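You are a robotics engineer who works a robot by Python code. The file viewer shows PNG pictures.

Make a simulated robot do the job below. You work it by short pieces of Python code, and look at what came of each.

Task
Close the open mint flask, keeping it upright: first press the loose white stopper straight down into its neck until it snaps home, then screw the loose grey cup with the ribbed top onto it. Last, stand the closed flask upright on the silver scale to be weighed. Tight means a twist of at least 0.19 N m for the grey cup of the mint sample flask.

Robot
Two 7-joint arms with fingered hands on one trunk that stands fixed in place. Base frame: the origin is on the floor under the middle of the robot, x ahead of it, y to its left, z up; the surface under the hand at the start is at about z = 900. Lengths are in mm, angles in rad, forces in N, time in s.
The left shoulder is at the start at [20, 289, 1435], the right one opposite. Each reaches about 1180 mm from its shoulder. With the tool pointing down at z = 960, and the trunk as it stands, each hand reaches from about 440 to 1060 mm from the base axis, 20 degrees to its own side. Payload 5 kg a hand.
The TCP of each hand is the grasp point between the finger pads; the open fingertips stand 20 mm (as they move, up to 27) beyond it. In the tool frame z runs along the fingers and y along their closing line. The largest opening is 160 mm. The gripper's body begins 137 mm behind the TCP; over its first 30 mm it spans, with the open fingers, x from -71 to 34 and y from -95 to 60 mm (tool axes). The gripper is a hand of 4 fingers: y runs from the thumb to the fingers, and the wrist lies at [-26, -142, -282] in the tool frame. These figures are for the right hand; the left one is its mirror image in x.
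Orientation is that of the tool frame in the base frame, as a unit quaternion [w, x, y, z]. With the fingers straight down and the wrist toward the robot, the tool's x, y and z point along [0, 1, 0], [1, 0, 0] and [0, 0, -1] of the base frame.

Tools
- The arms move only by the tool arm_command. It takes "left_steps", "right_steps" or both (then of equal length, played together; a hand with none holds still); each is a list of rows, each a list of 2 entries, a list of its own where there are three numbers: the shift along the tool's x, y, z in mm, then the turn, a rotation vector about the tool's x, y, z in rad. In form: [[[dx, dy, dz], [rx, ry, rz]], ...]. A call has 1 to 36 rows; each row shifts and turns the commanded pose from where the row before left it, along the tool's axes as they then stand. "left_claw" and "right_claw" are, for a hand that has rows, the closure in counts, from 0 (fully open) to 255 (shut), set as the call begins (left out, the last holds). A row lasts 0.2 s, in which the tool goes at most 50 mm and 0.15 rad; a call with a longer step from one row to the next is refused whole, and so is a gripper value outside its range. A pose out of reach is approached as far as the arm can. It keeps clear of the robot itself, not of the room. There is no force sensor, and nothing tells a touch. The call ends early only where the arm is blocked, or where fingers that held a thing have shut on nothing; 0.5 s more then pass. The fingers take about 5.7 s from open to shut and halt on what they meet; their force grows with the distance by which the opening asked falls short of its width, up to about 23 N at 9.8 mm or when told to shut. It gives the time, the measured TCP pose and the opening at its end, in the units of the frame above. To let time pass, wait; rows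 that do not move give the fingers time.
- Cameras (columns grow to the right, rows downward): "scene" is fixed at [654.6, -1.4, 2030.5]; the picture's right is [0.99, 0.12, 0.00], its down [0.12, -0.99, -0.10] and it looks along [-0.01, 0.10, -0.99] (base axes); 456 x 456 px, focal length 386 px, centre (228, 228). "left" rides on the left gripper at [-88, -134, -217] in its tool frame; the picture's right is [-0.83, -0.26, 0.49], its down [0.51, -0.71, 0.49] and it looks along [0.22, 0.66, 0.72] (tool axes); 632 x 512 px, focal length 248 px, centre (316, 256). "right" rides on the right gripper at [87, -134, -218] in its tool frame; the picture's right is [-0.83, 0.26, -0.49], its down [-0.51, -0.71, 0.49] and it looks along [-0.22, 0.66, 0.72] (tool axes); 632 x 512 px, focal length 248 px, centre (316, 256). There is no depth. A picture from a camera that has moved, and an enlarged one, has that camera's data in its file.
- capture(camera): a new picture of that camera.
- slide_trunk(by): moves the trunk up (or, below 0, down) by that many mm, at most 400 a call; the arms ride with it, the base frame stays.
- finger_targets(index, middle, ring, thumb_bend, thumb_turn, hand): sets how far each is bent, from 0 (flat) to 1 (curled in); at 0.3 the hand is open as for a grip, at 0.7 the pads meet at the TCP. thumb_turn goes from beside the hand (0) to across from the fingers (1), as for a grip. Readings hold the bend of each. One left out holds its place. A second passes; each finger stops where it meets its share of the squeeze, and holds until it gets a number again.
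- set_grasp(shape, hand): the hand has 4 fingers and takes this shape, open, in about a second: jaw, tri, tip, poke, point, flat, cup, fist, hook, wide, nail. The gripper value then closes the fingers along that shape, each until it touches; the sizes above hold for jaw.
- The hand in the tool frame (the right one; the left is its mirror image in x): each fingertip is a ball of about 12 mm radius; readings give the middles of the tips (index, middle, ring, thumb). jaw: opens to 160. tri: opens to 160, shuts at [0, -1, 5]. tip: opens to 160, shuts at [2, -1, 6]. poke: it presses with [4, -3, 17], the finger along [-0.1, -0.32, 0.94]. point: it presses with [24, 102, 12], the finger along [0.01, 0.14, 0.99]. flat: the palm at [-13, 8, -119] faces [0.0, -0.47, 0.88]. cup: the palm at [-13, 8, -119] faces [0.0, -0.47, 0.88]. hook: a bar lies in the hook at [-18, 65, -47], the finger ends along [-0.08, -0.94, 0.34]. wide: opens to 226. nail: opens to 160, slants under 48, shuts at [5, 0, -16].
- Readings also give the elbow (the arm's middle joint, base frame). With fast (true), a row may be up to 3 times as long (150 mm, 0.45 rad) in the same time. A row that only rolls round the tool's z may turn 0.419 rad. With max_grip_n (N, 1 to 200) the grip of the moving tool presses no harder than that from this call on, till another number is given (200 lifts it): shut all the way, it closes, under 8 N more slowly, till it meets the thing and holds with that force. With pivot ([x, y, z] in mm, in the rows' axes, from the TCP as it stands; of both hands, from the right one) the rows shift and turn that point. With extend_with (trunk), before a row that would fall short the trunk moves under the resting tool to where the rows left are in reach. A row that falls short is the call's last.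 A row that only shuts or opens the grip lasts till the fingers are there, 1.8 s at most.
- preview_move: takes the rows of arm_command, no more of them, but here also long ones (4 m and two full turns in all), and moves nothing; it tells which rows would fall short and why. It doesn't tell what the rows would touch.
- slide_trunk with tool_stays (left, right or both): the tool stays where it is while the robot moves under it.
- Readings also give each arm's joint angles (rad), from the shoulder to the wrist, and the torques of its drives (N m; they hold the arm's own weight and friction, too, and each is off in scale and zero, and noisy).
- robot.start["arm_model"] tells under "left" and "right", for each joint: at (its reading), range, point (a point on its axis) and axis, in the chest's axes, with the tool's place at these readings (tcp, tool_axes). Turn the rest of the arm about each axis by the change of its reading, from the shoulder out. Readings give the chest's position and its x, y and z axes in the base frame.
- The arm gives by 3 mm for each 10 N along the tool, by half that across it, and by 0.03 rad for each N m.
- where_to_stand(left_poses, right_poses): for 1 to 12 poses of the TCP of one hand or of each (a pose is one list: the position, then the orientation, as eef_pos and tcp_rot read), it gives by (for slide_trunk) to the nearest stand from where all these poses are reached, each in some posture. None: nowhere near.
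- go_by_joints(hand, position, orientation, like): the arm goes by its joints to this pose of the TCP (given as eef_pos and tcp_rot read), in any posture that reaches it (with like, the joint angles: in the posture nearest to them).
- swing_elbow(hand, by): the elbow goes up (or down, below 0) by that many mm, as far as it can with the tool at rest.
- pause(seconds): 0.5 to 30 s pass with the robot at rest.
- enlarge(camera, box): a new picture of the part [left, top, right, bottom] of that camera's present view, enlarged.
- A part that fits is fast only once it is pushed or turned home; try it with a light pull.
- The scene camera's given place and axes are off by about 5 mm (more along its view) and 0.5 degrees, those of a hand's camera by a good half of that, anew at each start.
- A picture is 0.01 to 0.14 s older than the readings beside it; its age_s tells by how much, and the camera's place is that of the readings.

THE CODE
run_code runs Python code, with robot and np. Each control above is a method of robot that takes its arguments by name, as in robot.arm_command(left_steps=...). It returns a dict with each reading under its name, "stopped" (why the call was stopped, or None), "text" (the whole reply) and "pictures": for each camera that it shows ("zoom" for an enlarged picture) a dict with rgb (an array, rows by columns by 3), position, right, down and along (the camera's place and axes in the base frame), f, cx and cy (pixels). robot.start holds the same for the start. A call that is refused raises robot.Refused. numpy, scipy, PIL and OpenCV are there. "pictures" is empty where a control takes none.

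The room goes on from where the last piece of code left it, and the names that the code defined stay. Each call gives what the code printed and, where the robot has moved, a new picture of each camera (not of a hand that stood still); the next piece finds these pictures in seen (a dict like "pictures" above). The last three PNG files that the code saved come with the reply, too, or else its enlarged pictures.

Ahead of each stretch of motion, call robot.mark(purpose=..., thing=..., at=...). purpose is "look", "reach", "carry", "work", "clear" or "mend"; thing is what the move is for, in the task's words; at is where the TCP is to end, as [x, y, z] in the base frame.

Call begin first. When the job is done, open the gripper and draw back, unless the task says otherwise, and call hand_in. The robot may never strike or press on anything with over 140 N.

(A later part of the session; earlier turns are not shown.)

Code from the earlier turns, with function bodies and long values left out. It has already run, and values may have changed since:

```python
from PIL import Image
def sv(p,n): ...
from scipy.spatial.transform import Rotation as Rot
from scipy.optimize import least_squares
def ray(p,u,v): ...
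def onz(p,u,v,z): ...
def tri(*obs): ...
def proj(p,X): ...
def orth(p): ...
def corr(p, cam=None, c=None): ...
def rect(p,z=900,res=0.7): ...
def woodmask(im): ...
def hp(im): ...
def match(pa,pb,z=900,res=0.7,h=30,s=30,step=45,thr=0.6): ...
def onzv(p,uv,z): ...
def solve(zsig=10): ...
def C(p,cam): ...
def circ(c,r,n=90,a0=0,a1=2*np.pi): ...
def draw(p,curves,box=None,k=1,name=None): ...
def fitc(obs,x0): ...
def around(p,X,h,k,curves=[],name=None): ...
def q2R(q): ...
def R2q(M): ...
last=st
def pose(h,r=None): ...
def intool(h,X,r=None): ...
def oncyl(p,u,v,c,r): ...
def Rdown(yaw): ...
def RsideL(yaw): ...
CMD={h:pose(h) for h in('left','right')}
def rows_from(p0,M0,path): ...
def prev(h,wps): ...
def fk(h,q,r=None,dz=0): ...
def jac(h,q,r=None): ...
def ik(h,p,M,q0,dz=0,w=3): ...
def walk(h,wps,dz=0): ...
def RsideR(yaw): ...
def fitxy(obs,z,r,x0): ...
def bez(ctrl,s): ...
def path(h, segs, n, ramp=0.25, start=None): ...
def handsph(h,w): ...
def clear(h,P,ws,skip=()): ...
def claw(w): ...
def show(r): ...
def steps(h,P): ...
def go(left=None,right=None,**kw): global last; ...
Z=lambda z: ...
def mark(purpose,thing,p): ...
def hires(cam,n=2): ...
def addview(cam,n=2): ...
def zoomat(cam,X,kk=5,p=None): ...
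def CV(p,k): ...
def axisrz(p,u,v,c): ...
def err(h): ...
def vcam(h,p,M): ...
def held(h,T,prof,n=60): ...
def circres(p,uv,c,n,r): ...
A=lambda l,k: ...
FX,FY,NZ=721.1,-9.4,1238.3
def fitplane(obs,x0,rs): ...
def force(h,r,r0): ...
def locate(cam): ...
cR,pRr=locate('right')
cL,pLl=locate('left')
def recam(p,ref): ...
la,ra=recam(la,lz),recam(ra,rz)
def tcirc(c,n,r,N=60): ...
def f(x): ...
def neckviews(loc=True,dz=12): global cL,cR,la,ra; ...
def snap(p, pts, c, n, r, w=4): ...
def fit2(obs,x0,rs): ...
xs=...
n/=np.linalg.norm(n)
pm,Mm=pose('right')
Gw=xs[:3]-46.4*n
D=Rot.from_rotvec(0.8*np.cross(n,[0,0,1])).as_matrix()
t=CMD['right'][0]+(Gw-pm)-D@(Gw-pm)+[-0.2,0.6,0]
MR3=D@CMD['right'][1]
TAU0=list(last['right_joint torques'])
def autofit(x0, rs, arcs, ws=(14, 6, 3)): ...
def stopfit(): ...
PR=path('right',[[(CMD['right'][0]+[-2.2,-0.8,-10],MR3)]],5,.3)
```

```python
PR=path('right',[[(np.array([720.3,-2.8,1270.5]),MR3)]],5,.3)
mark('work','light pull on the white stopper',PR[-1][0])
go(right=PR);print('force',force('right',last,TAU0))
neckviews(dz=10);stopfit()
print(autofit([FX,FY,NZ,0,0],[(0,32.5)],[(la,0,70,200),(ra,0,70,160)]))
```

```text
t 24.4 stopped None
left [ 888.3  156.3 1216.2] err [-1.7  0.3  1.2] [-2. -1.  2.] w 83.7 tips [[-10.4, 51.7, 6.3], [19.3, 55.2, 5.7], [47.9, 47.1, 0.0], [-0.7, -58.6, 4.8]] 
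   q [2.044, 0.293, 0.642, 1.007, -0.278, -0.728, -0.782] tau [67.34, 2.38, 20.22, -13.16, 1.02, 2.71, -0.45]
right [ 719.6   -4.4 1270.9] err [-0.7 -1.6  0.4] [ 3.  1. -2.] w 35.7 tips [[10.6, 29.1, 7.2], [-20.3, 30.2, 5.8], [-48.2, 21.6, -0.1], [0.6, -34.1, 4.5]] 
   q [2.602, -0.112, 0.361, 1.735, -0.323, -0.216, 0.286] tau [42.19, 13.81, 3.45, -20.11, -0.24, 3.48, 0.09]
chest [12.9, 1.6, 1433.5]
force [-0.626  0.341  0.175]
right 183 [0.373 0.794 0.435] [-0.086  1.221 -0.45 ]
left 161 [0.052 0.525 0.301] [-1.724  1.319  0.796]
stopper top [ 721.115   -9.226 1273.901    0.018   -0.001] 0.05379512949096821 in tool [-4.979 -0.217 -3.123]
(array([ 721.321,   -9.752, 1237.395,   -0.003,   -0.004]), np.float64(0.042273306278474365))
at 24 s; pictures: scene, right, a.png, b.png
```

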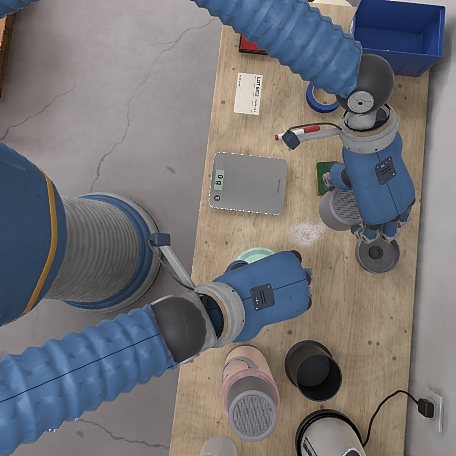

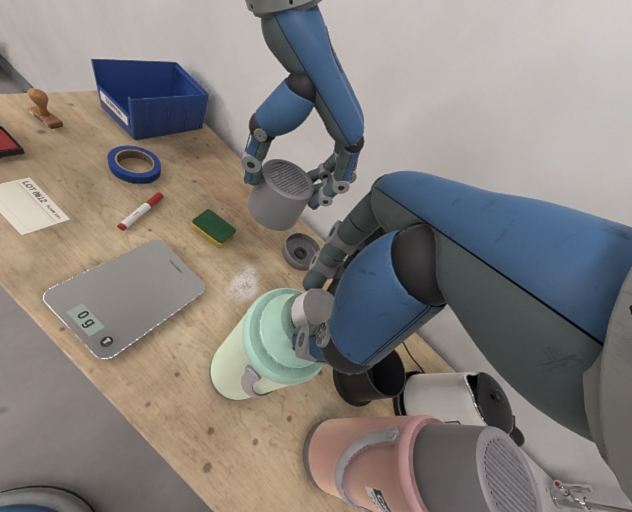

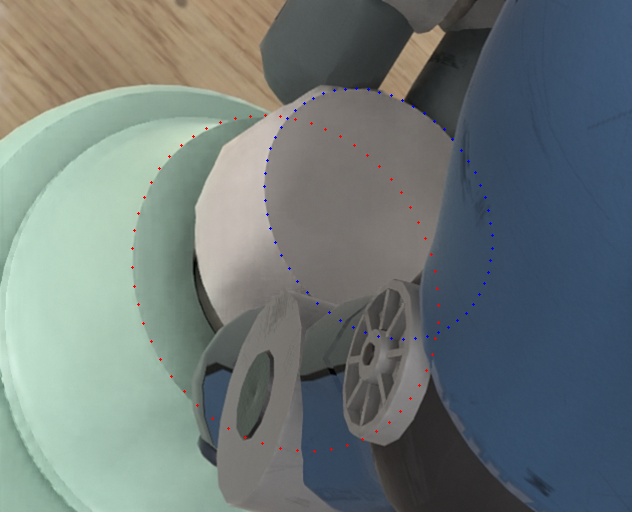

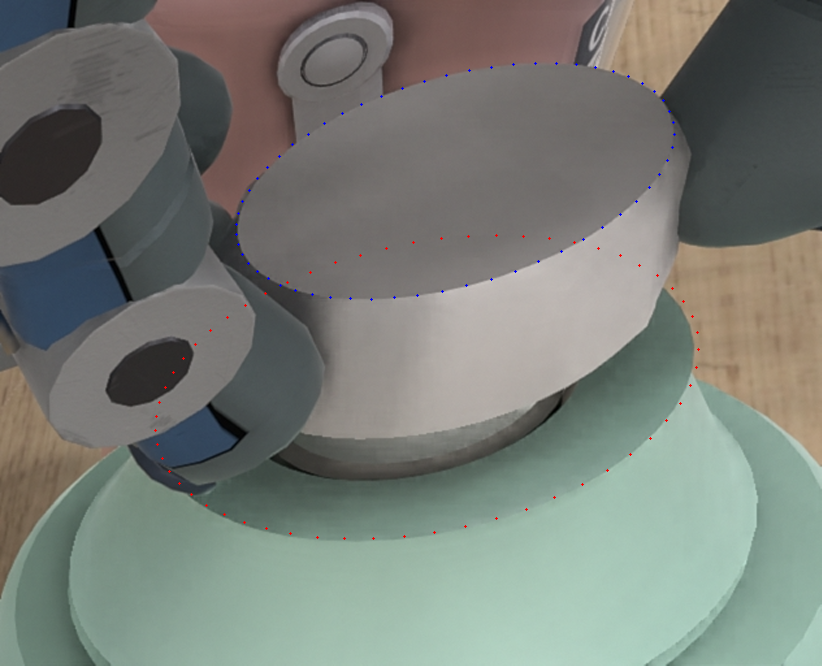

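```python
mark('mend','lift the white stopper clear and set it in again',[719.8,-2.4,1273])
PR=[(np.array([719.8,-2.4,z]),MR3) for z in (1275,1283,1290,1293,1291,1286,1281,1277,1274,1273)]
go(right=PR);F=force('right',last,TAU0);print('force',F)
if abs(F[2])<4 and err('right')[2]<3:
    PR=path('right',[[(np.array([719.8,-2.4,1266]),MR3)],[(np.array([715.6,-3.7,1245]),MR3)]],7,.25)
    mark('work','press the white stopper home',PR[-1][0])
    go(right=PR);print('force',force('right',last,TAU0))
neckviews(dz=10);stopfit()
print(autofit([FX,FY,NZ,0,0],[(0,32.5)],[(la,0,70,200),(ra,0,70,160)]))
```

```text
t 26.8 stopped None
left [ 888.2  156.4 1216.3] err [-1.8  0.4  1.3] [-2. -1.  2.] w 83.7 tips [[-10.4, 51.7, 6.3], [19.3, 55.2, 5.7], [47.9, 47.1, 0.0], [-0.7, -58.6, 4.8]] 
   q [2.044, 0.293, 0.642, 1.009, -0.278, -0.726, -0.78] tau [67.15, 2.18, 20.43, -13.11, 0.93, 2.74, -0.54]
right [ 720.    -4.6 1273.4] err [ 0.2 -2.2  0.4] [ 3.  1. -2.] w 35.8 tips [[10.6, 29.1, 7.2], [-20.3, 30.2, 5.8], [-48.2, 21.6, -0.1], [0.6, -34.1, 4.5]] 
   q [2.604, -0.112, 0.361, 1.73, -0.318, -0.223, 0.281] tau [41.99, 14.03, 2.57, -21.58, -0.26, 3.73, 0.0]
chest [12.8, 1.6, 1433.5]
force [ 2.78   0.406 -0.8  ]
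t 28.4 stopped None
left [ 887.8  156.7 1217.6] err [-2.2  0.7  2.6] [-2. -1.  2.] w 83.7 tips [[-10.4, 51.7, 6.3], [19.3, 55.2, 5.7], [47.9, 47.1, 0.0], [-0.7, -58.6, 4.8]] 
   q [2.033, 0.29, 0.646, 0.991, -0.276, -0.735, -0.785] tau [66.5, 2.16, 21.0, -13.21, 1.05, 2.63, -0.47]
right [ 720.    -3.6 1266.6] err [ 4.4  0.1 21.6] [  7. -21.  -2.] w 37.2 tips [[11.6, 28.1, 7.6], [-20.3, 29.4, 4.6], [-48.2, 21.6, -0.1], [-0.1, -36.1, 3.8]] 
   q [2.592, -0.124, 0.351, 1.737, -0.316, -0.183, 0.284] tau [16.36, 4.82, 1.32, -6.2, -0.5, -0.72, -0.29]
chest [8.9, 1.8, 1434.4]
force [  7.292   3.774 -38.802]
right 182 [0.333 0.284 1.12 ] [-0.794  0.675 -0.502]
left 161 [-1.162  0.608  0.515] [-2.13   0.317  0.116]
stopper top [ 721.662   -9.025 1271.212   -0.016   -0.028] 0.050663218835232726 in tool [-5.571 -0.178 -4.733]
(array([ 721.641,   -9.196, 1237.297,    0.001,   -0.004]), np.float64(0.019227433207653633))
at 28 s; pictures: scene, right, a.png, b.png
```

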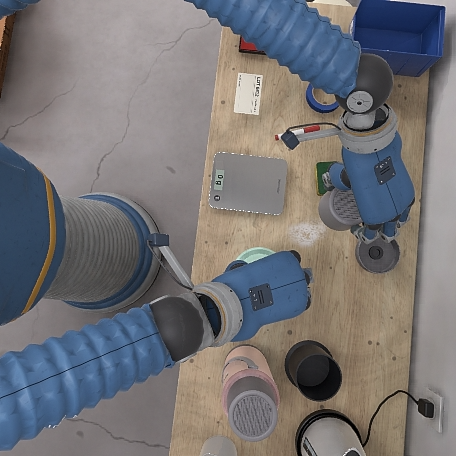

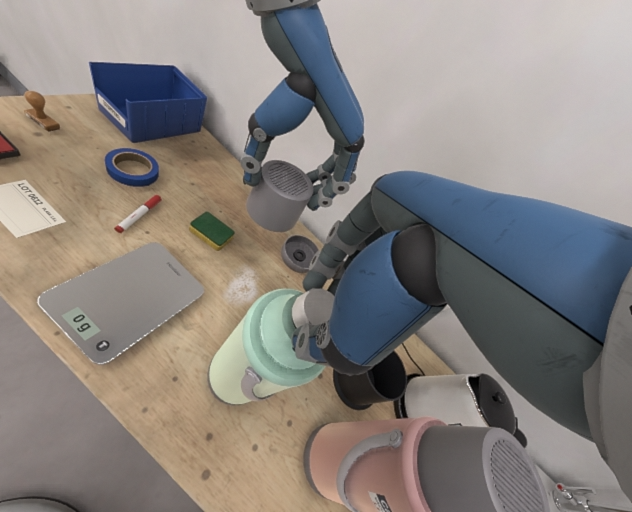

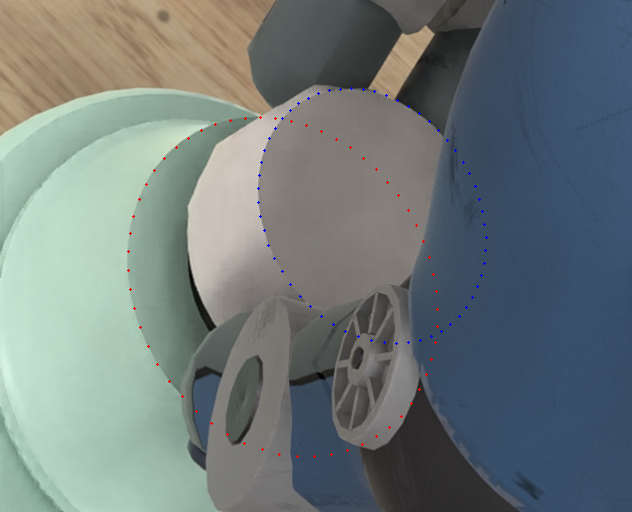

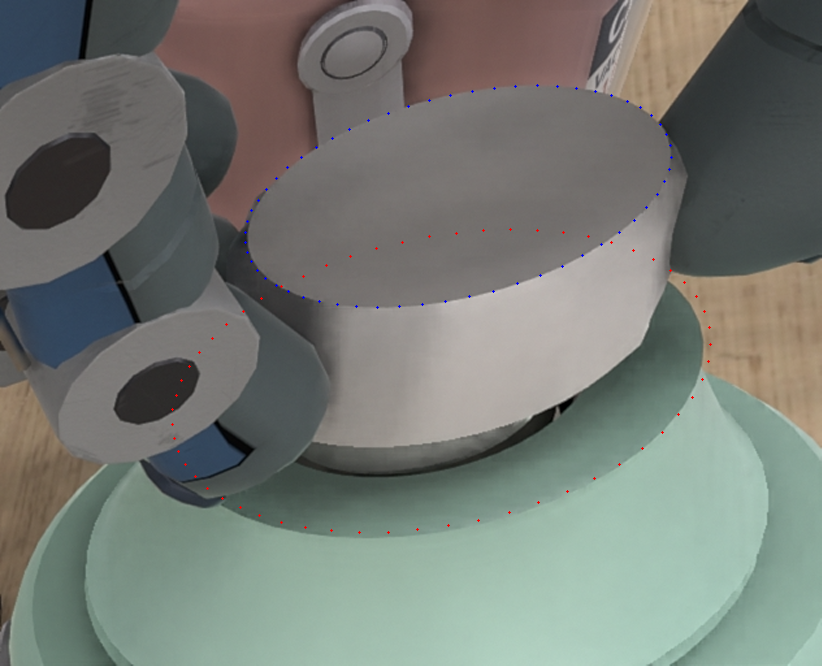

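```python
def edges(p,x,r,dz,arcs,w=3):
    n=np.r_[x[3:5],1];n/=np.linalg.norm(n);c=x[:3]+n*dz;cv=proj(p,tcirc(c,n,r,361))
    cv=np.concatenate([cv[np.arange(a0,a1+1,4)%360] for a0,a1 in arcs]);H,W=p['rgb'].shape[:2]
    cv=cv[(cv[:,0]>8)&(cv[:,0]<W-8)&(cv[:,1]>8)&(cv[:,1]<H-8)]
    return snap(p,cv,c,n,r,w)
def relfit():
    xs=stopfit();xn,_=autofit([FX,FY,NZ,0,0],[(0,32.5)],[(la,0,70,200),(ra,0,70,160)])
    tl=edges(la,xs,22.7,0,[(10,350)]);tr=edges(ra,xs,22.7,0,[(-10,170)]);nl=edges(la,xn,32.5,0,[(65,215)]);nr=edges(ra,xn,32.5,0,[(60,165)])
    def f(x):
        n=np.r_[x[3:5],1];n/=np.linalg.norm(n);up=np.array([0,0,1.]);r2=dict(ra);r2['position']=ra['position']+x[10:13]
        return np.concatenate([circres(la,tl,x[:3],n,x[8]),circres(r2,tr,x[:3],n,x[8]),circres(la,nl,x[5:8],up,x[9]),circres(r2,nr,x[5:8],up,x[9]),x[10:13]*0.05])
    s=least_squares(f,np.r_[xs,xn[:3],22.7,32.5,0,0,0],loss='cauchy',f_scale=0.1,x_scale=[1,1,1,.03,.03]+[1]*8);x=s.x
    print('top-neck',x[:3]-x[5:8],'tilt',x[3:5],'seal offset',x[:2]-46.6*x[3:5]-x[5:7],'neck',x[5:8],'radii',x[8:10],'camshift',x[10:],'res',np.median(np.abs(s.fun)).round(3));return x
relfit()
lz=corr(zoomat('left',[FX,FY+8,NZ],7),c=cL);im=draw(lz,[],k=1.8);Image.fromarray((255*(im/255)**0.6).astype(np.uint8)).save('a.png')
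rz=corr(zoomat('right',[FX-8,FY+15,NZ],12),c=cR);im=draw(rz,[],k=1.2);Image.fromarray((255*(im/255)**0.6).astype(np.uint8)).save('b.png')
```

```text
stopper top [ 721.662   -9.025 1271.212   -0.016   -0.028] 0.050663218835232726 in tool [-5.571 -0.178 -4.733]
top-neck [-0.089  0.33  33.843] tilt [-0.015 -0.021] seal offset [0.587 1.3  ] neck [ 721.676   -8.832 1237.736] radii [22.471 32.422] camshift [ 0.438  0.261 -0.302] res 0.025
at 28 s; pictures: a.png, b.png
```

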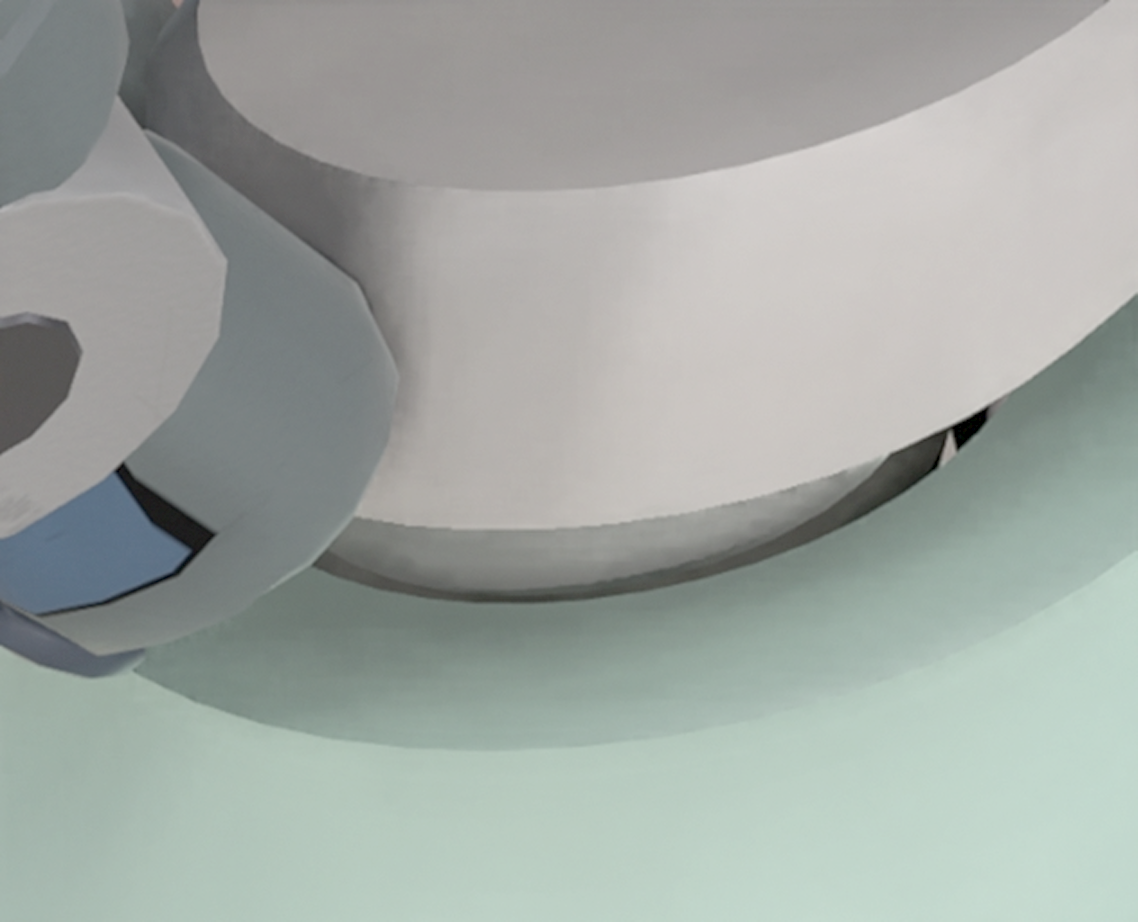

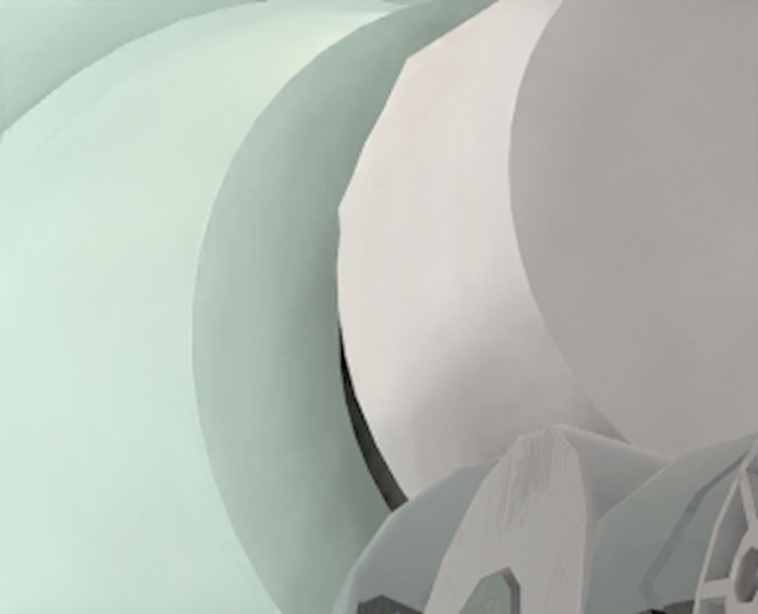

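```python
PR=path('right',[[(np.array([719.8,-2.6,1266]),MR3)],[(np.array([720.2,-3.6,1269.5]),MR3)]],6,.3)
mark('mend','centre the white stopper over the inner ledge',PR[-1][0])
go(right=PR);print('force',force('right',last,TAU0))
neckviews(dz=10);x=relfit()
```

```text
t 30.0 stopped None
left [ 888.3  156.7 1217.2] err [-1.7  0.7  2.2] [-2. -1.  2.] w 83.7 tips [[-10.4, 51.7, 6.3], [19.3, 55.2, 5.7], [47.9, 47.1, 0.0], [-0.7, -58.6, 4.8]] 
   q [2.046, 0.293, 0.642, 1.009, -0.278, -0.726, -0.78] tau [65.76, 3.05, 21.36, -13.47, 1.04, 2.65, -0.46]
right [ 719.5   -6.5 1269.2] err [-0.7 -2.9 -0.3] [ 1. -5. -4.] w 35.9 tips [[10.2, 28.9, 6.6], [-19.7, 29.9, 6.8], [-48.2, 21.6, -0.1], [0.6, -35.1, 3.5]] 
   q [2.602, -0.112, 0.358, 1.735, -0.314, -0.215, 0.276] tau [40.98, 13.36, 3.76, -21.26, -0.21, 3.55, 0.15]
chest [13.3, 1.9, 1433.2]
force [ 2.634  2.163 -2.146]
right 181 [0.554 0.158 0.208] [1.555 1.529 0.418]
left 162 [-0.162 -0.18  -0.896] [-1.26  -0.637 -0.871]
stopper top [ 721.657  -11.268 1274.176    0.017   -0.014] 0.050550547426031045 in tool [-5.113  0.441 -5.08 ]
top-neck [ 0.225 -1.376 36.739] tilt [ 0.017 -0.008] seal offset [-0.562 -1.017] neck [ 721.471   -9.278 1237.872] radii [22.49  32.421] camshift [ 0.388  0.367 -0.072] res 0.023
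at 30 s; pictures: scene, right, a.png, b.png
```

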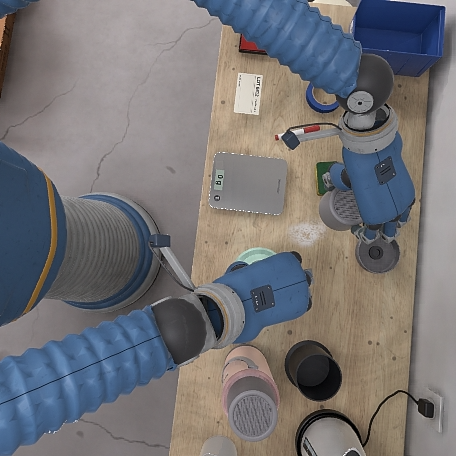

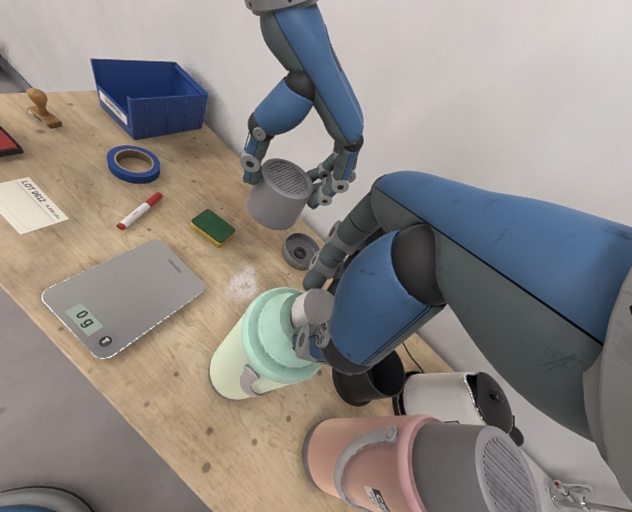

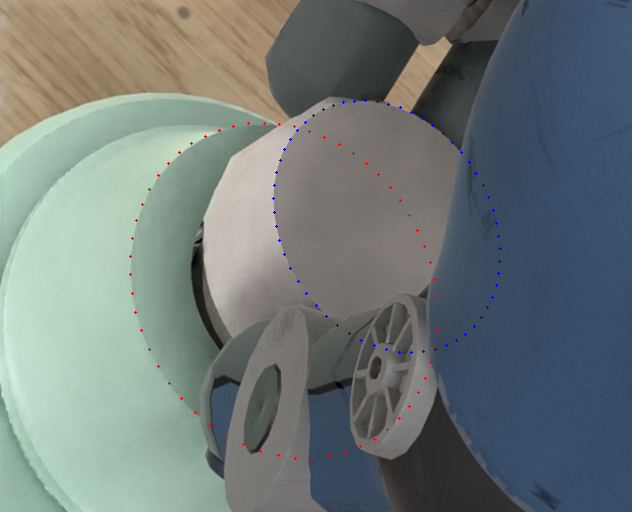

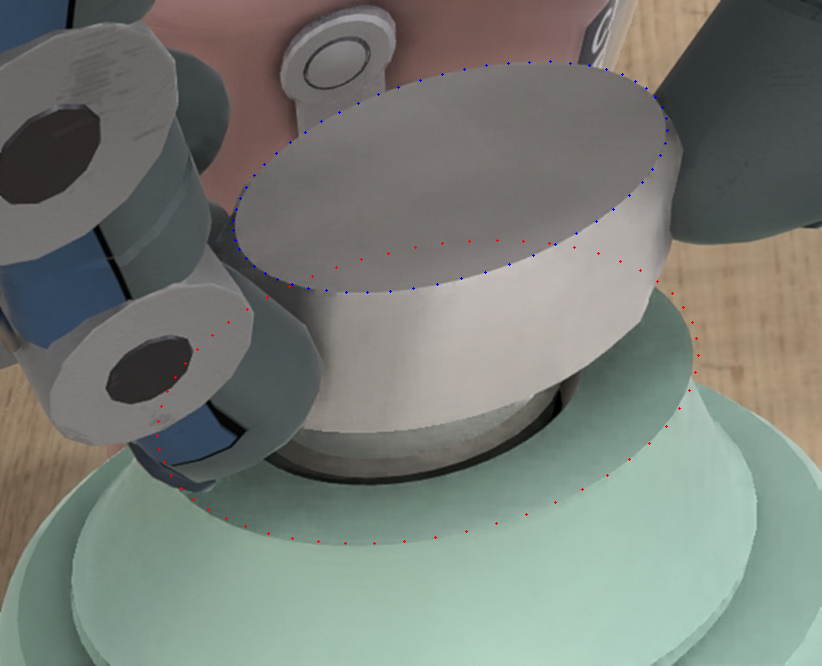

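```python
PR=path('right',[[(CMD['right'][0]+[0.3,0.8,-2],MR3)]],2,.3)
mark('mend','centre the white stopper over the inner ledge',PR[-1][0])
go(right=PR);print('force',force('right',last,TAU0))
neckviews(dz=10);x=relfit()
```

```text
t 30.8 stopped None
left [ 888.4  157.  1216.7] err [-1.6  1.   1.7] [-2. -1.  2.] w 83.9 tips [[-10.4, 51.7, 6.3], [19.3, 55.2, 5.7], [47.9, 47.1, 0.0], [-0.7, -58.6, 4.8]] 
   q [2.044, 0.293, 0.642, 1.009, -0.278, -0.726, -0.78] tau [66.25, 2.53, 21.04, -13.24, 1.07, 2.61, -0.59]
right [ 720.3   -4.9 1268.2] err [-0.2 -2.1  0.7] [-1. -3. -4.] w 35.9 tips [[10.2, 28.9, 6.6], [-19.7, 29.9, 6.8], [-48.2, 21.6, -0.1], [0.6, -35.1, 3.5]] 
   q [2.601, -0.115, 0.358, 1.731, -0.314, -0.215, 0.278] tau [42.7, 14.23, 2.94, -21.58, 0.05, 3.65, 0.25]
chest [13.5, 2.0, 1433.3]
force [1.53  0.402 0.537]
right 184 [-0.782  0.005  0.878] [-0.517 -0.171 -1.492]
left 161 [-0.15  -0.202 -0.943] [-1.293 -0.668 -0.889]
stopper top [ 722.145   -9.359 1272.818    0.019   -0.012] 0.04903135800725522 in tool [-4.73   0.242 -4.711]
top-neck [ 0.746  0.536 35.364] tilt [ 0.019 -0.006] seal offset [-0.138  0.836] neck [ 721.431   -9.364 1237.823] radii [22.483 32.41 ] camshift [ 0.469  0.266 -0.208] res 0.03
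at 31 s; pictures: scene, a.png, b.png
```

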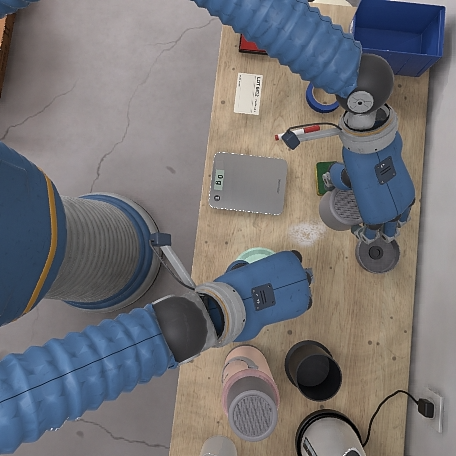

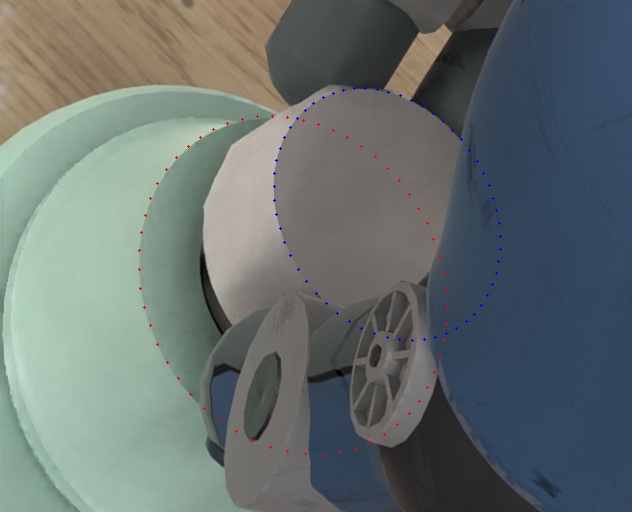

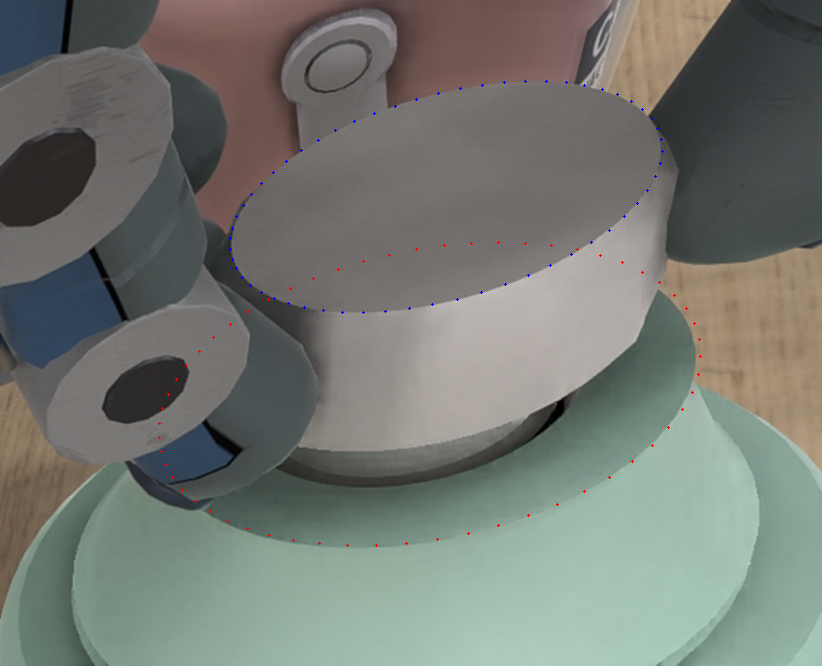

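```python
p0=CMD['right'][0]
PR=[(p0+d,MR3) for d in ([0,-0.6,-0.2],[0,-0.8,-0.8],[0,-0.8,-1.8],[0,-0.8,-3],[0,-0.8,-4])]
mark('work','press the white stopper into the neck',PR[-1][0])
go(right=PR);print('force',force('right',last,TAU0))
neckviews(dz=10);x=relfit()
```

```text
t 31.8 stopped None
left [ 888.4  156.7 1216.8] err [-1.6  0.7  1.8] [-2. -1.  2.] w 83.9 tips [[-10.4, 51.7, 6.3], [19.3, 55.2, 5.7], [47.9, 47.1, 0.0], [-0.7, -58.6, 4.8]] 
   q [2.042, 0.293, 0.642, 1.007, -0.278, -0.728, -0.782] tau [66.53, 2.31, 20.92, -13.99, 1.14, 2.72, -0.67]
right [ 720.3   -5.4 1267.6] err [-0.2 -1.8  4.1] [-0. -6. -4.] w 35.3 tips [[10.2, 28.9, 6.6], [-20.2, 29.0, 6.6], [-48.2, 21.6, -0.1], [0.3, -35.1, 4.6]] 
   q [2.597, -0.117, 0.356, 1.731, -0.314, -0.208, 0.278] tau [37.55, 13.03, 0.89, -19.27, -0.12, 2.98, 0.1]
chest [12.8, 2.1, 1433.4]
force [ 4.97  -0.525 -7.678]
right 183 [0.041 0.267 0.132] [-0.265 -1.034 -0.452]
left 162 [-0.153 -0.114 -0.93 ] [-1.252 -0.85  -0.836]
stopper top [ 722.84    -9.586 1271.594    0.003   -0.007] 0.047109356449709594 in tool [-4.722  0.997 -4.078]
top-neck [ 1.245  0.239 34.242] tilt [ 0.004 -0.001] seal offset [1.074 0.266] neck [ 721.581   -9.364 1237.659] radii [22.492 32.44 ] camshift [ 0.375  0.214 -0.286] res 0.021
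at 32 s; pictures: scene, a.png, b.png
```

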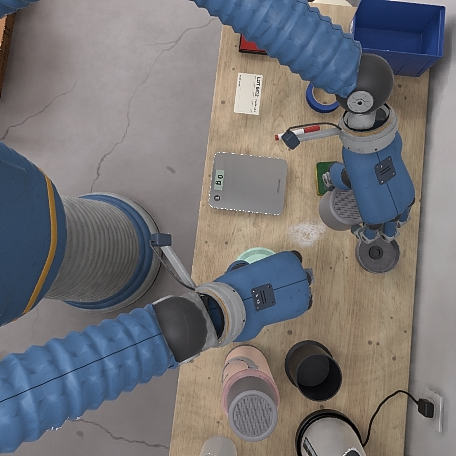

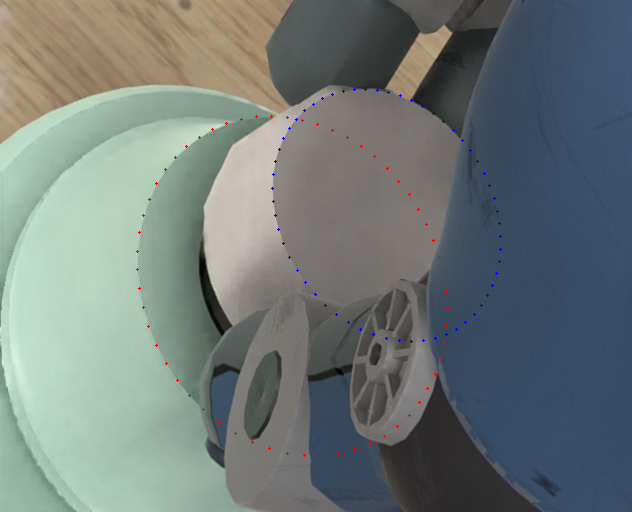

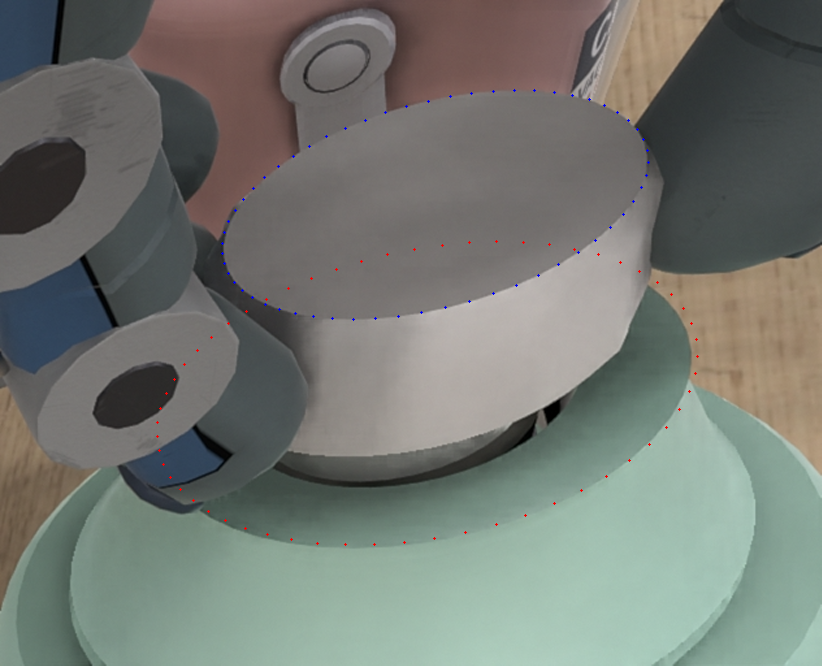

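```python
p0=CMD['right'][0]
PR=path('right',[[(p0+[-1.4,-0.3,0],MR3)]],3,.2)
mark('work','centre the white stopper under light pressure',PR[-1][0])
go(right=PR);print('force',force('right',last,TAU0))
neckviews(dz=10);x=relfit()
```

```text
t 32.7 stopped None
left [ 888.7  156.6 1216.6] err [-1.3  0.6  1.6] [-2. -1.  2.] w 83.9 tips [[-10.4, 51.7, 6.3], [19.3, 55.2, 5.7], [47.9, 47.1, 0.0], [-0.7, -58.6, 4.8]] 
   q [2.04, 0.293, 0.644, 1.004, -0.278, -0.73, -0.782] tau [67.48, 2.05, 21.1, -12.61, 0.91, 2.78, -0.49]
right [ 720.1   -5.3 1267.5] err [ 1.  -1.4  4. ] [-1. -8. -2.] w 35.6 tips [[10.2, 28.9, 6.6], [-20.2, 29.0, 6.6], [-48.2, 21.6, -0.1], [0.3, -35.1, 4.6]] 
   q [2.597, -0.119, 0.354, 1.735, -0.312, -0.204, 0.278] tau [36.77, 12.02, 1.23, -17.87, -0.24, 2.67, 0.14]
chest [12.6, 1.7, 1434.3]
force [ 3.341 -0.341 -8.758]
right 182 [-0.07   0.678  1.576] [0.342 0.044 1.126]
left 162 [-0.05  -0.399 -0.256] [-1.145 -0.657 -1.009]
stopper top [ 722.525   -9.596 1271.431   -0.001   -0.008] 0.04409760896866999 in tool [-4.796  0.849 -4.009]
top-neck [ 1.006  0.222 34.141] tilt [-0.002 -0.001] seal offset [1.095 0.284] neck [ 721.502   -9.249 1237.694] radii [22.482 32.413] camshift [ 0.383  0.28  -0.234] res 0.025
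at 33 s; pictures: scene, a.png, b.png
```

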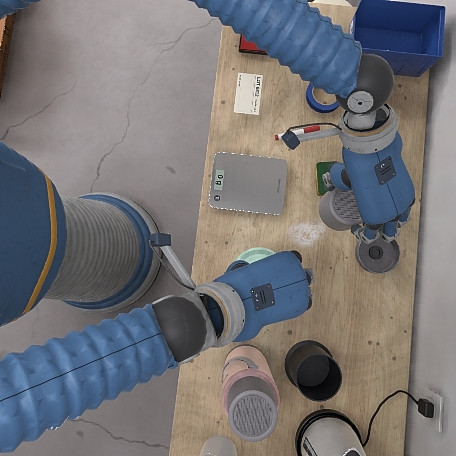

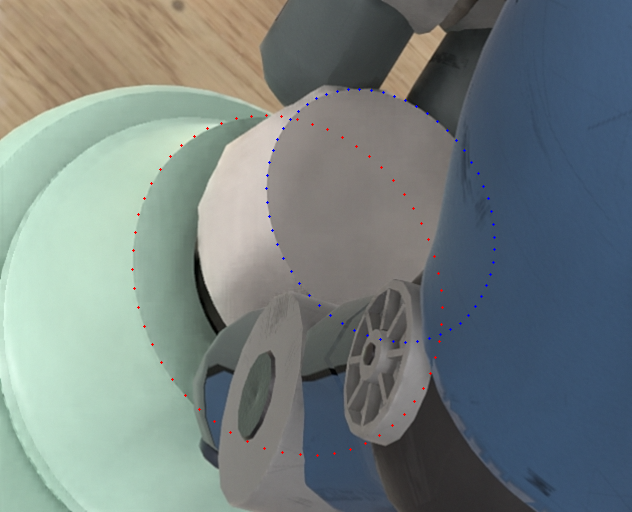

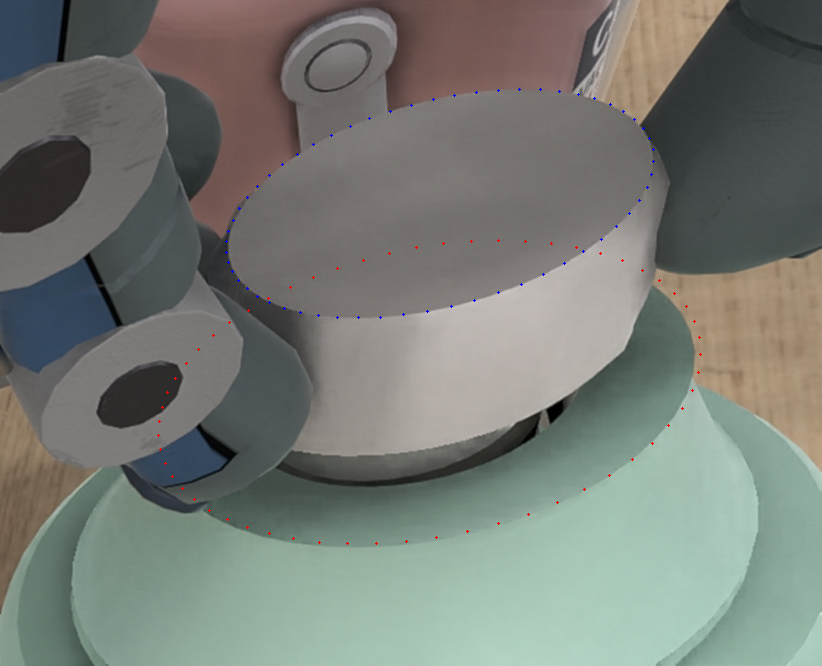

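```python
p0=CMD['right'][0]
PR=path('right',[[(p0+[0.3,0,3.2],MR3)]],3,.2)
mark('work','centre the white stopper under light pressure',PR[-1][0])
go(right=PR);print('force',force('right',last,TAU0))
neckviews(dz=10);x=relfit()
```

```text
t 33.5 stopped None
left [ 888.9  156.6 1216.6] err [-1.1  0.6  1.6] [-2. -1.  2.] w 83.9 tips [[-10.4, 51.7, 6.3], [19.3, 55.2, 5.7], [47.9, 47.1, 0.0], [-0.7, -58.6, 4.8]] 
   q [2.042, 0.293, 0.642, 1.005, -0.278, -0.728, -0.782] tau [66.86, 3.21, 20.49, -12.74, 0.94, 2.8, -0.49]
right [ 720.1   -4.4 1267.3] err [ 0.7 -0.5  0.6] [-0. -6. -1.] w 35.5 tips [[10.2, 28.9, 6.6], [-20.2, 29.0, 6.6], [-48.2, 21.6, -0.1], [0.3, -35.1, 4.6]] 
   q [2.601, -0.119, 0.356, 1.735, -0.312, -0.208, 0.278] tau [39.82, 13.51, 2.52, -20.02, -0.24, 3.15, 0.14]
chest [13.1, 1.8, 1434.2]
force [ 2.431  0.381 -3.744]
right 183 [0.593 0.902 0.342] [1.048 0.77  0.518]
left 162 [-0.108 -0.496 -0.202] [-1.186 -0.545 -0.966]
stopper top [ 721.949   -9.743 1271.622    0.003   -0.009] 0.05970533638662445 in tool [-5.571 -0.058 -4.43 ]
top-neck [ 0.576  0.16  34.254] tilt [ 0.002 -0.002] seal offset [0.471 0.268] neck [ 721.427   -9.315 1237.787] radii [22.485 32.437] camshift [0.374 0.301 0.001] res 0.024
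at 33 s; pictures: scene, a.png, b.png
```

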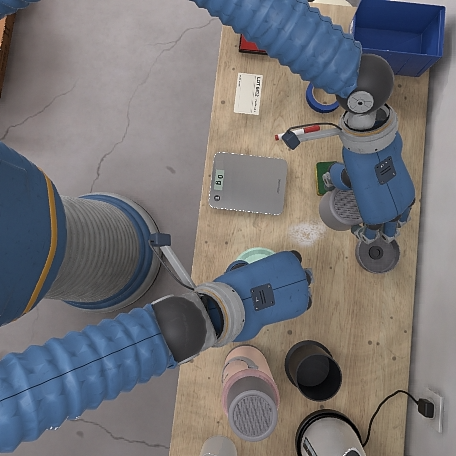

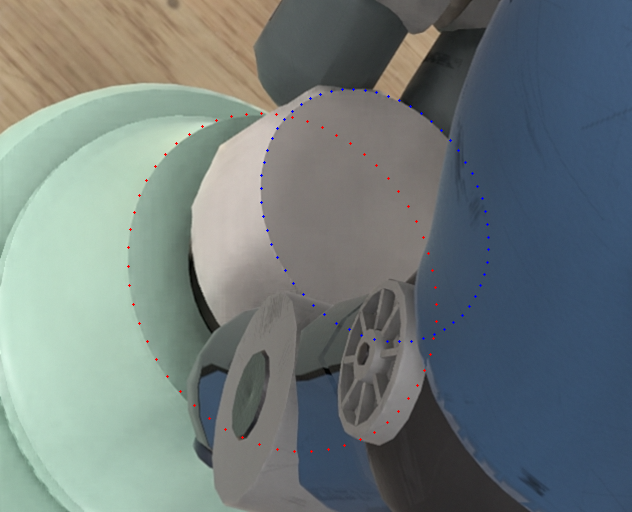

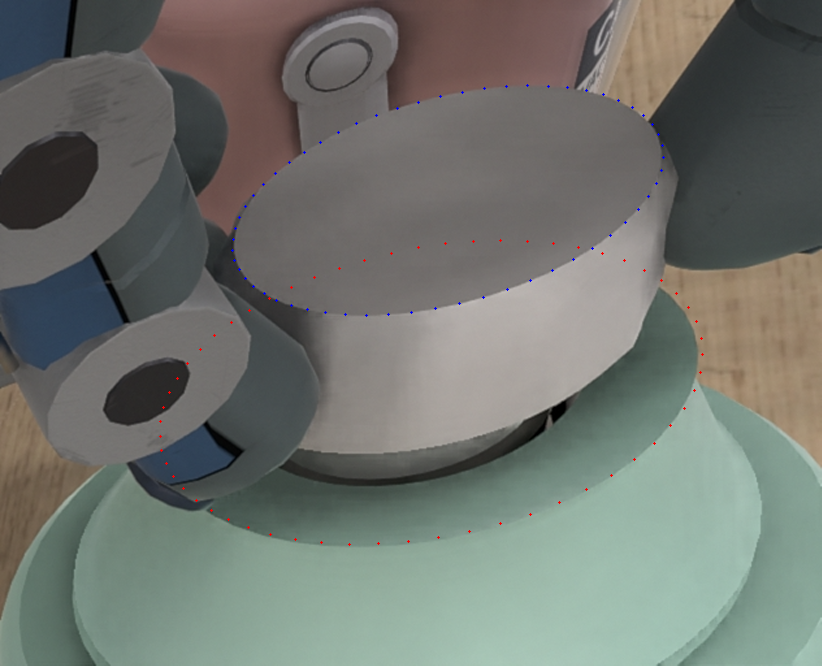

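```python
P_TOUCH=CMD['right'][0].copy()
def presspose(F): return (P_TOUCH+[-0.09*F,-0.01*F,-F/1.8],Rot.from_rotvec([-0.0004*F,0.0006*F,0]).as_matrix()@MR3)
PR=path('right',[[presspose(52)]],7,.25);PR+=[PR[-1]]*3
mark('work','press the white stopper home',PR[-1][0])
go(right=PR);print('force',force('right',last,TAU0))
neckviews(dz=10);x=relfit()
```

```text
t 35.5 stopped None
left [ 888.9  156.5 1217.1] err [-1.1  0.5  2.1] [-2. -1.  2.] w 83.9 tips [[-10.4, 51.7, 6.3], [19.3, 55.2, 5.7], [47.9, 47.1, 0.0], [-0.7, -58.6, 4.8]] 
   q [2.028, 0.288, 0.648, 0.983, -0.276, -0.738, -0.787] tau [66.69, 2.17, 20.69, -12.43, 1.12, 2.76, -0.51]
right [ 720.6   -3.5 1264.8] err [ 5.9  0.9 27. ] [ 12. -36.  -5.] w 37.6 tips [[10.6, 25.9, 5.9], [-20.4, 28.0, 3.7], [-48.2, 21.6, -0.1], [0.5, -36.7, 4.8]] 
   q [2.581, -0.133, 0.351, 1.712, -0.309, -0.218, 0.278] tau [8.96, 4.22, 0.23, -1.98, -0.62, -2.21, -0.59]
chest [6.8, 1.5, 1433.8]
force [  8.261   2.47  -48.801]
right 181 [ 0.589 -0.247  1.21 ] [-0.091  0.286 -0.973]
left 162 [ 0.119  0.731 -0.108] [-1.446  0.453 -1.647]
stopper top [ 720.64    -8.411 1270.911   -0.038   -0.001] 0.33162156440224067 in tool [-4.569 -1.606 -6.166]
top-neck [-1.605  0.054 32.78 ] tilt [-0.043 -0.023] seal offset [0.404 1.115] neck [ 722.183   -7.287 1239.315] radii [22.735 32.226] camshift [1.358 1.624 0.324] res 0.058
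at 36 s; pictures: scene, right, a.png, b.png
```

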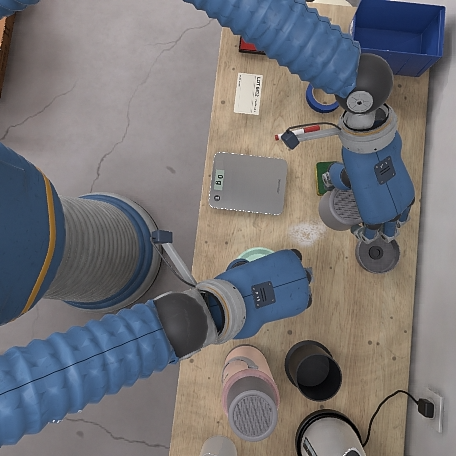

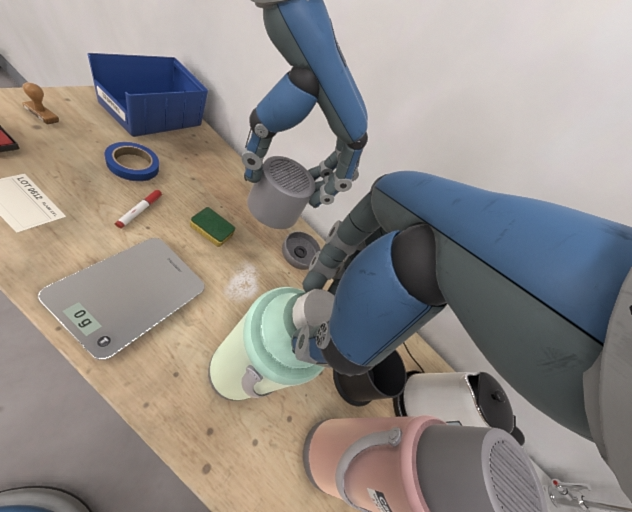

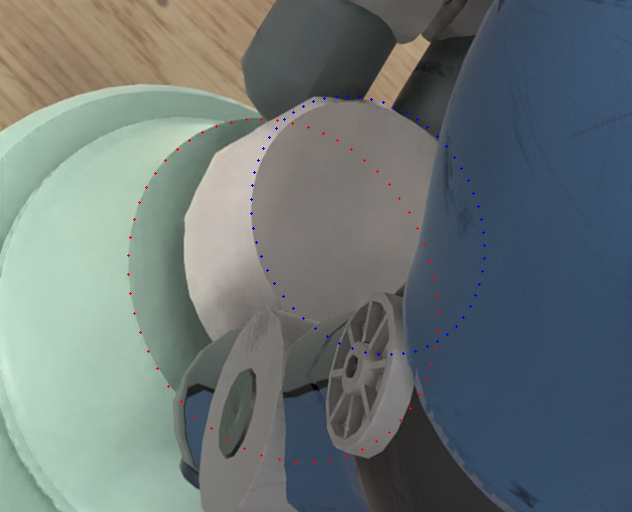

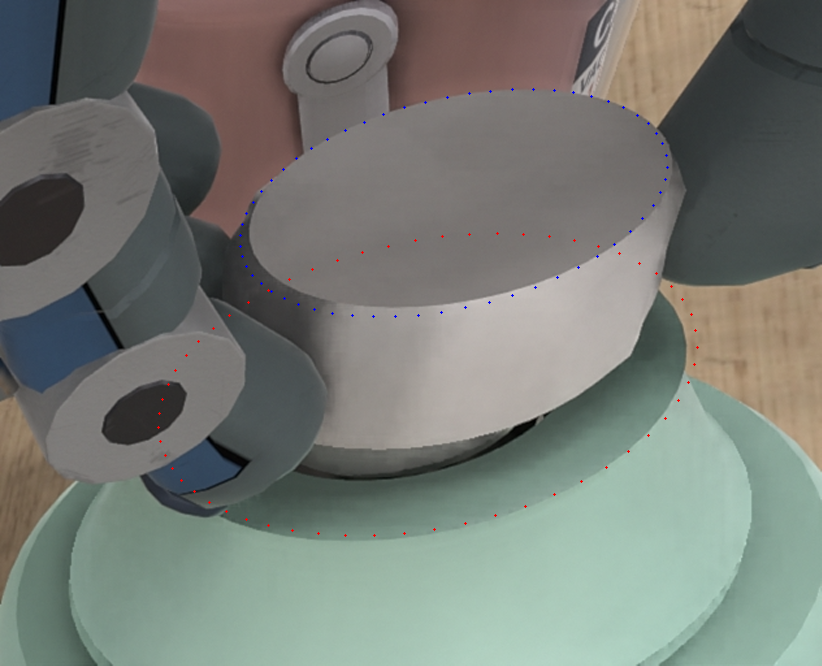

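```python
def relfit(xs=None,xn=None):
    if xs is None: xs=stopfit()
    if xn is None: xn,_=autofit([FX,FY,NZ,0,0],[(0,32.43)],[(la,0,70,200),(ra,0,70,160)])
    tl=edges(la,xs,22.5,0,[(10,350)]);tr=edges(ra,xs,22.5,0,[(-10,170)]);nl=edges(la,xn,32.43,0,[(65,215)]);nr=edges(ra,xn,32.43,0,[(60,165)])
    def f(x):
        n=np.r_[x[3:5],1];n/=np.linalg.norm(n);up=np.r_[(x[5]-721.4)/338,(x[6]+9.3)/338,1];up/=np.linalg.norm(up);r2=dict(ra);r2['position']=ra['position']+x[8:11]
        return np.concatenate([circres(la,tl,x[:3],n,22.485),circres(r2,tr,x[:3],n,22.485),circres(la,nl,x[5:8],up,32.425),circres(r2,nr,x[5:8],up,32.425),(x[8:11]-[.4,.27,-.2])*0.3])
    s=least_squares(f,np.r_[xs,xn[:3],.4,.27,-.2],loss='cauchy',f_scale=0.1,x_scale=[1,1,1,.03,.03]+[1]*6);x=s.x
    print('top-neck',x[:3]-x[5:8],'tilt',x[3:5],'seal offset',x[:2]-46.6*x[3:5]-x[5:7],'neck',x[5:8],'camshift',x[8:],'res',np.median(np.abs(s.fun)).round(3))
    cur=[circ(x[5:8],32.43,60),tcirc(x[:3],np.r_[x[3:5],1],22.49)];r2=dict(ra);r2['position']=ra['position']+x[8:11]
    draw(r2,cur,k=1,name='a.png');draw(la,cur,k=1.3,name='b.png');return x
xs,e=fit2([(la,A([(249,232),(275,279),(330,301),(400,307),(500,294),(580,262),(640,217),(672,160),(650,115),(590,93),(530,89),(440,100),(360,128),(285,173)],1.3),0),(ra,A([(251,205),(262,155),(295,117),(345,100),(395,110),(432,137),(262,265),(285,303)],1),0)],[720,-8,1271,0,0],[(0,22.49)]);print(xs,e)
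x=relfit(xs)
```

```text
[ 719.739   -9.075 1270.915   -0.07    -0.02 ] 0.3016111635955028
top-neck [-2.189  0.084 33.378] tilt [-0.067 -0.02 ] seal offset [0.954 0.994] neck [ 722.024   -8.93  1237.752] camshift [ 0.547  0.216 -0.191] res 0.022
at 36 s; pictures: a.png, b.png
```

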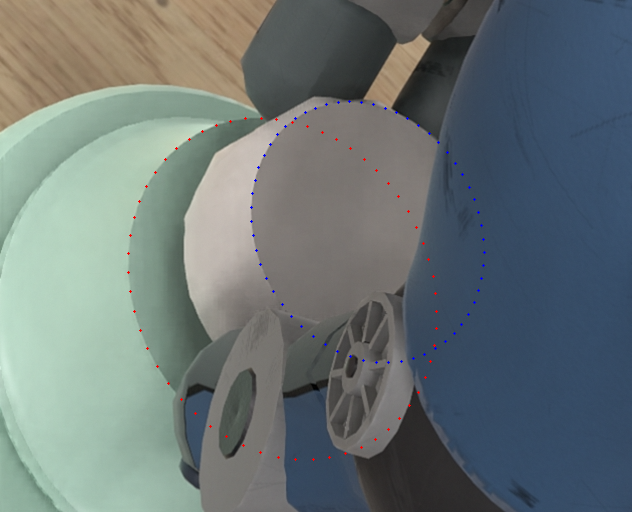

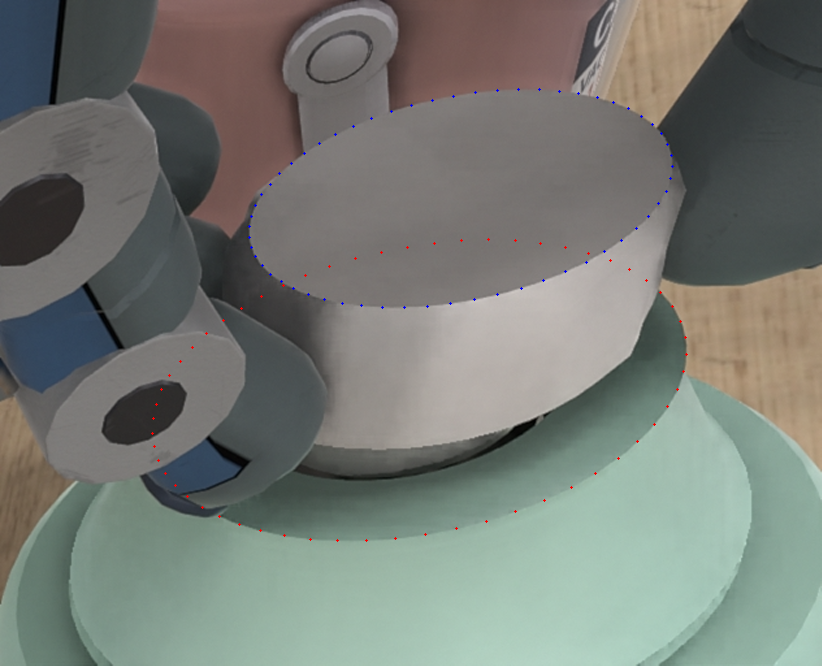

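```python
PR=path('right',[[(P_TOUCH+[-1.0,-0.7,-0.5],MR3)]],7,.3)
mark('mend','slide the white stopper off the inner ledge',PR[-1][0])
go(right=PR);print('force',force('right',last,TAU0))
def stopfit():
    p,M=pose('right');best=None
    for d in ([0,0,0],[0,-1.2,-1],[0,1,-1],[1,0,-1],[-1,0,-1]):
        x,e=autofit(np.r_[p+M@(np.array([-5,-0.2,-4.5])+d),0,0],[(0,22.5)],[(la,0,20,170),(la,0,235,305),(ra,0,50,165)])
        if best is None or e<best[1]: best=(x,e)
    print('stopper top',*best,'in tool',intool('right',best[0][:3]));return best[0]
neckviews(dz=10);x=relfit()
```

```text
t 37.3 stopped None
left [ 888.9  157.4 1216.5] err [-1.1  1.4  1.5] [-2. -1.  2.] w 83.9 tips [[-10.4, 51.7, 6.3], [19.3, 55.2, 5.7], [47.9, 47.1, 0.0], [-0.7, -58.6, 4.8]] 
   q [2.044, 0.293, 0.642, 1.009, -0.278, -0.728, -0.78] tau [67.41, 3.16, 20.4, -13.47, 1.04, 2.76, -0.53]
right [ 718.7   -6.5 1266.4] err [ 0.3 -1.9  0.2] [-1. -1.  1.] w 35.1 tips [[10.9, 27.5, 6.9], [-19.3, 29.9, 5.7], [-48.2, 21.6, -0.1], [-0.3, -35.5, 4.5]] 
   q [2.599, -0.113, 0.356, 1.737, -0.311, -0.211, 0.269] tau [41.68, 14.16, 1.84, -20.5, -0.16, 3.52, 0.01]
chest [13.4, 1.2, 1432.2]
force [ 1.645 -1.009 -1.068]
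right 182 [-0.263  0.146  0.846] [-1.061  0.564  0.416]
left 161 [-0.482  0.114 -2.149] [-1.23  -0.017  0.906]
stopper top [ 720.11   -11.556 1271.47    -0.018   -0.025] 0.03274008764164549 in tool [-5.131 -0.405 -5.174]
top-neck [-1.129 -1.72  33.839] tilt [-0.019 -0.026] seal offset [-0.259 -0.529] neck [ 721.334   -9.559 1237.834] camshift [ 0.427  0.248 -0.231] res 0.027
at 37 s; pictures: scene, right, a.png, b.png
```

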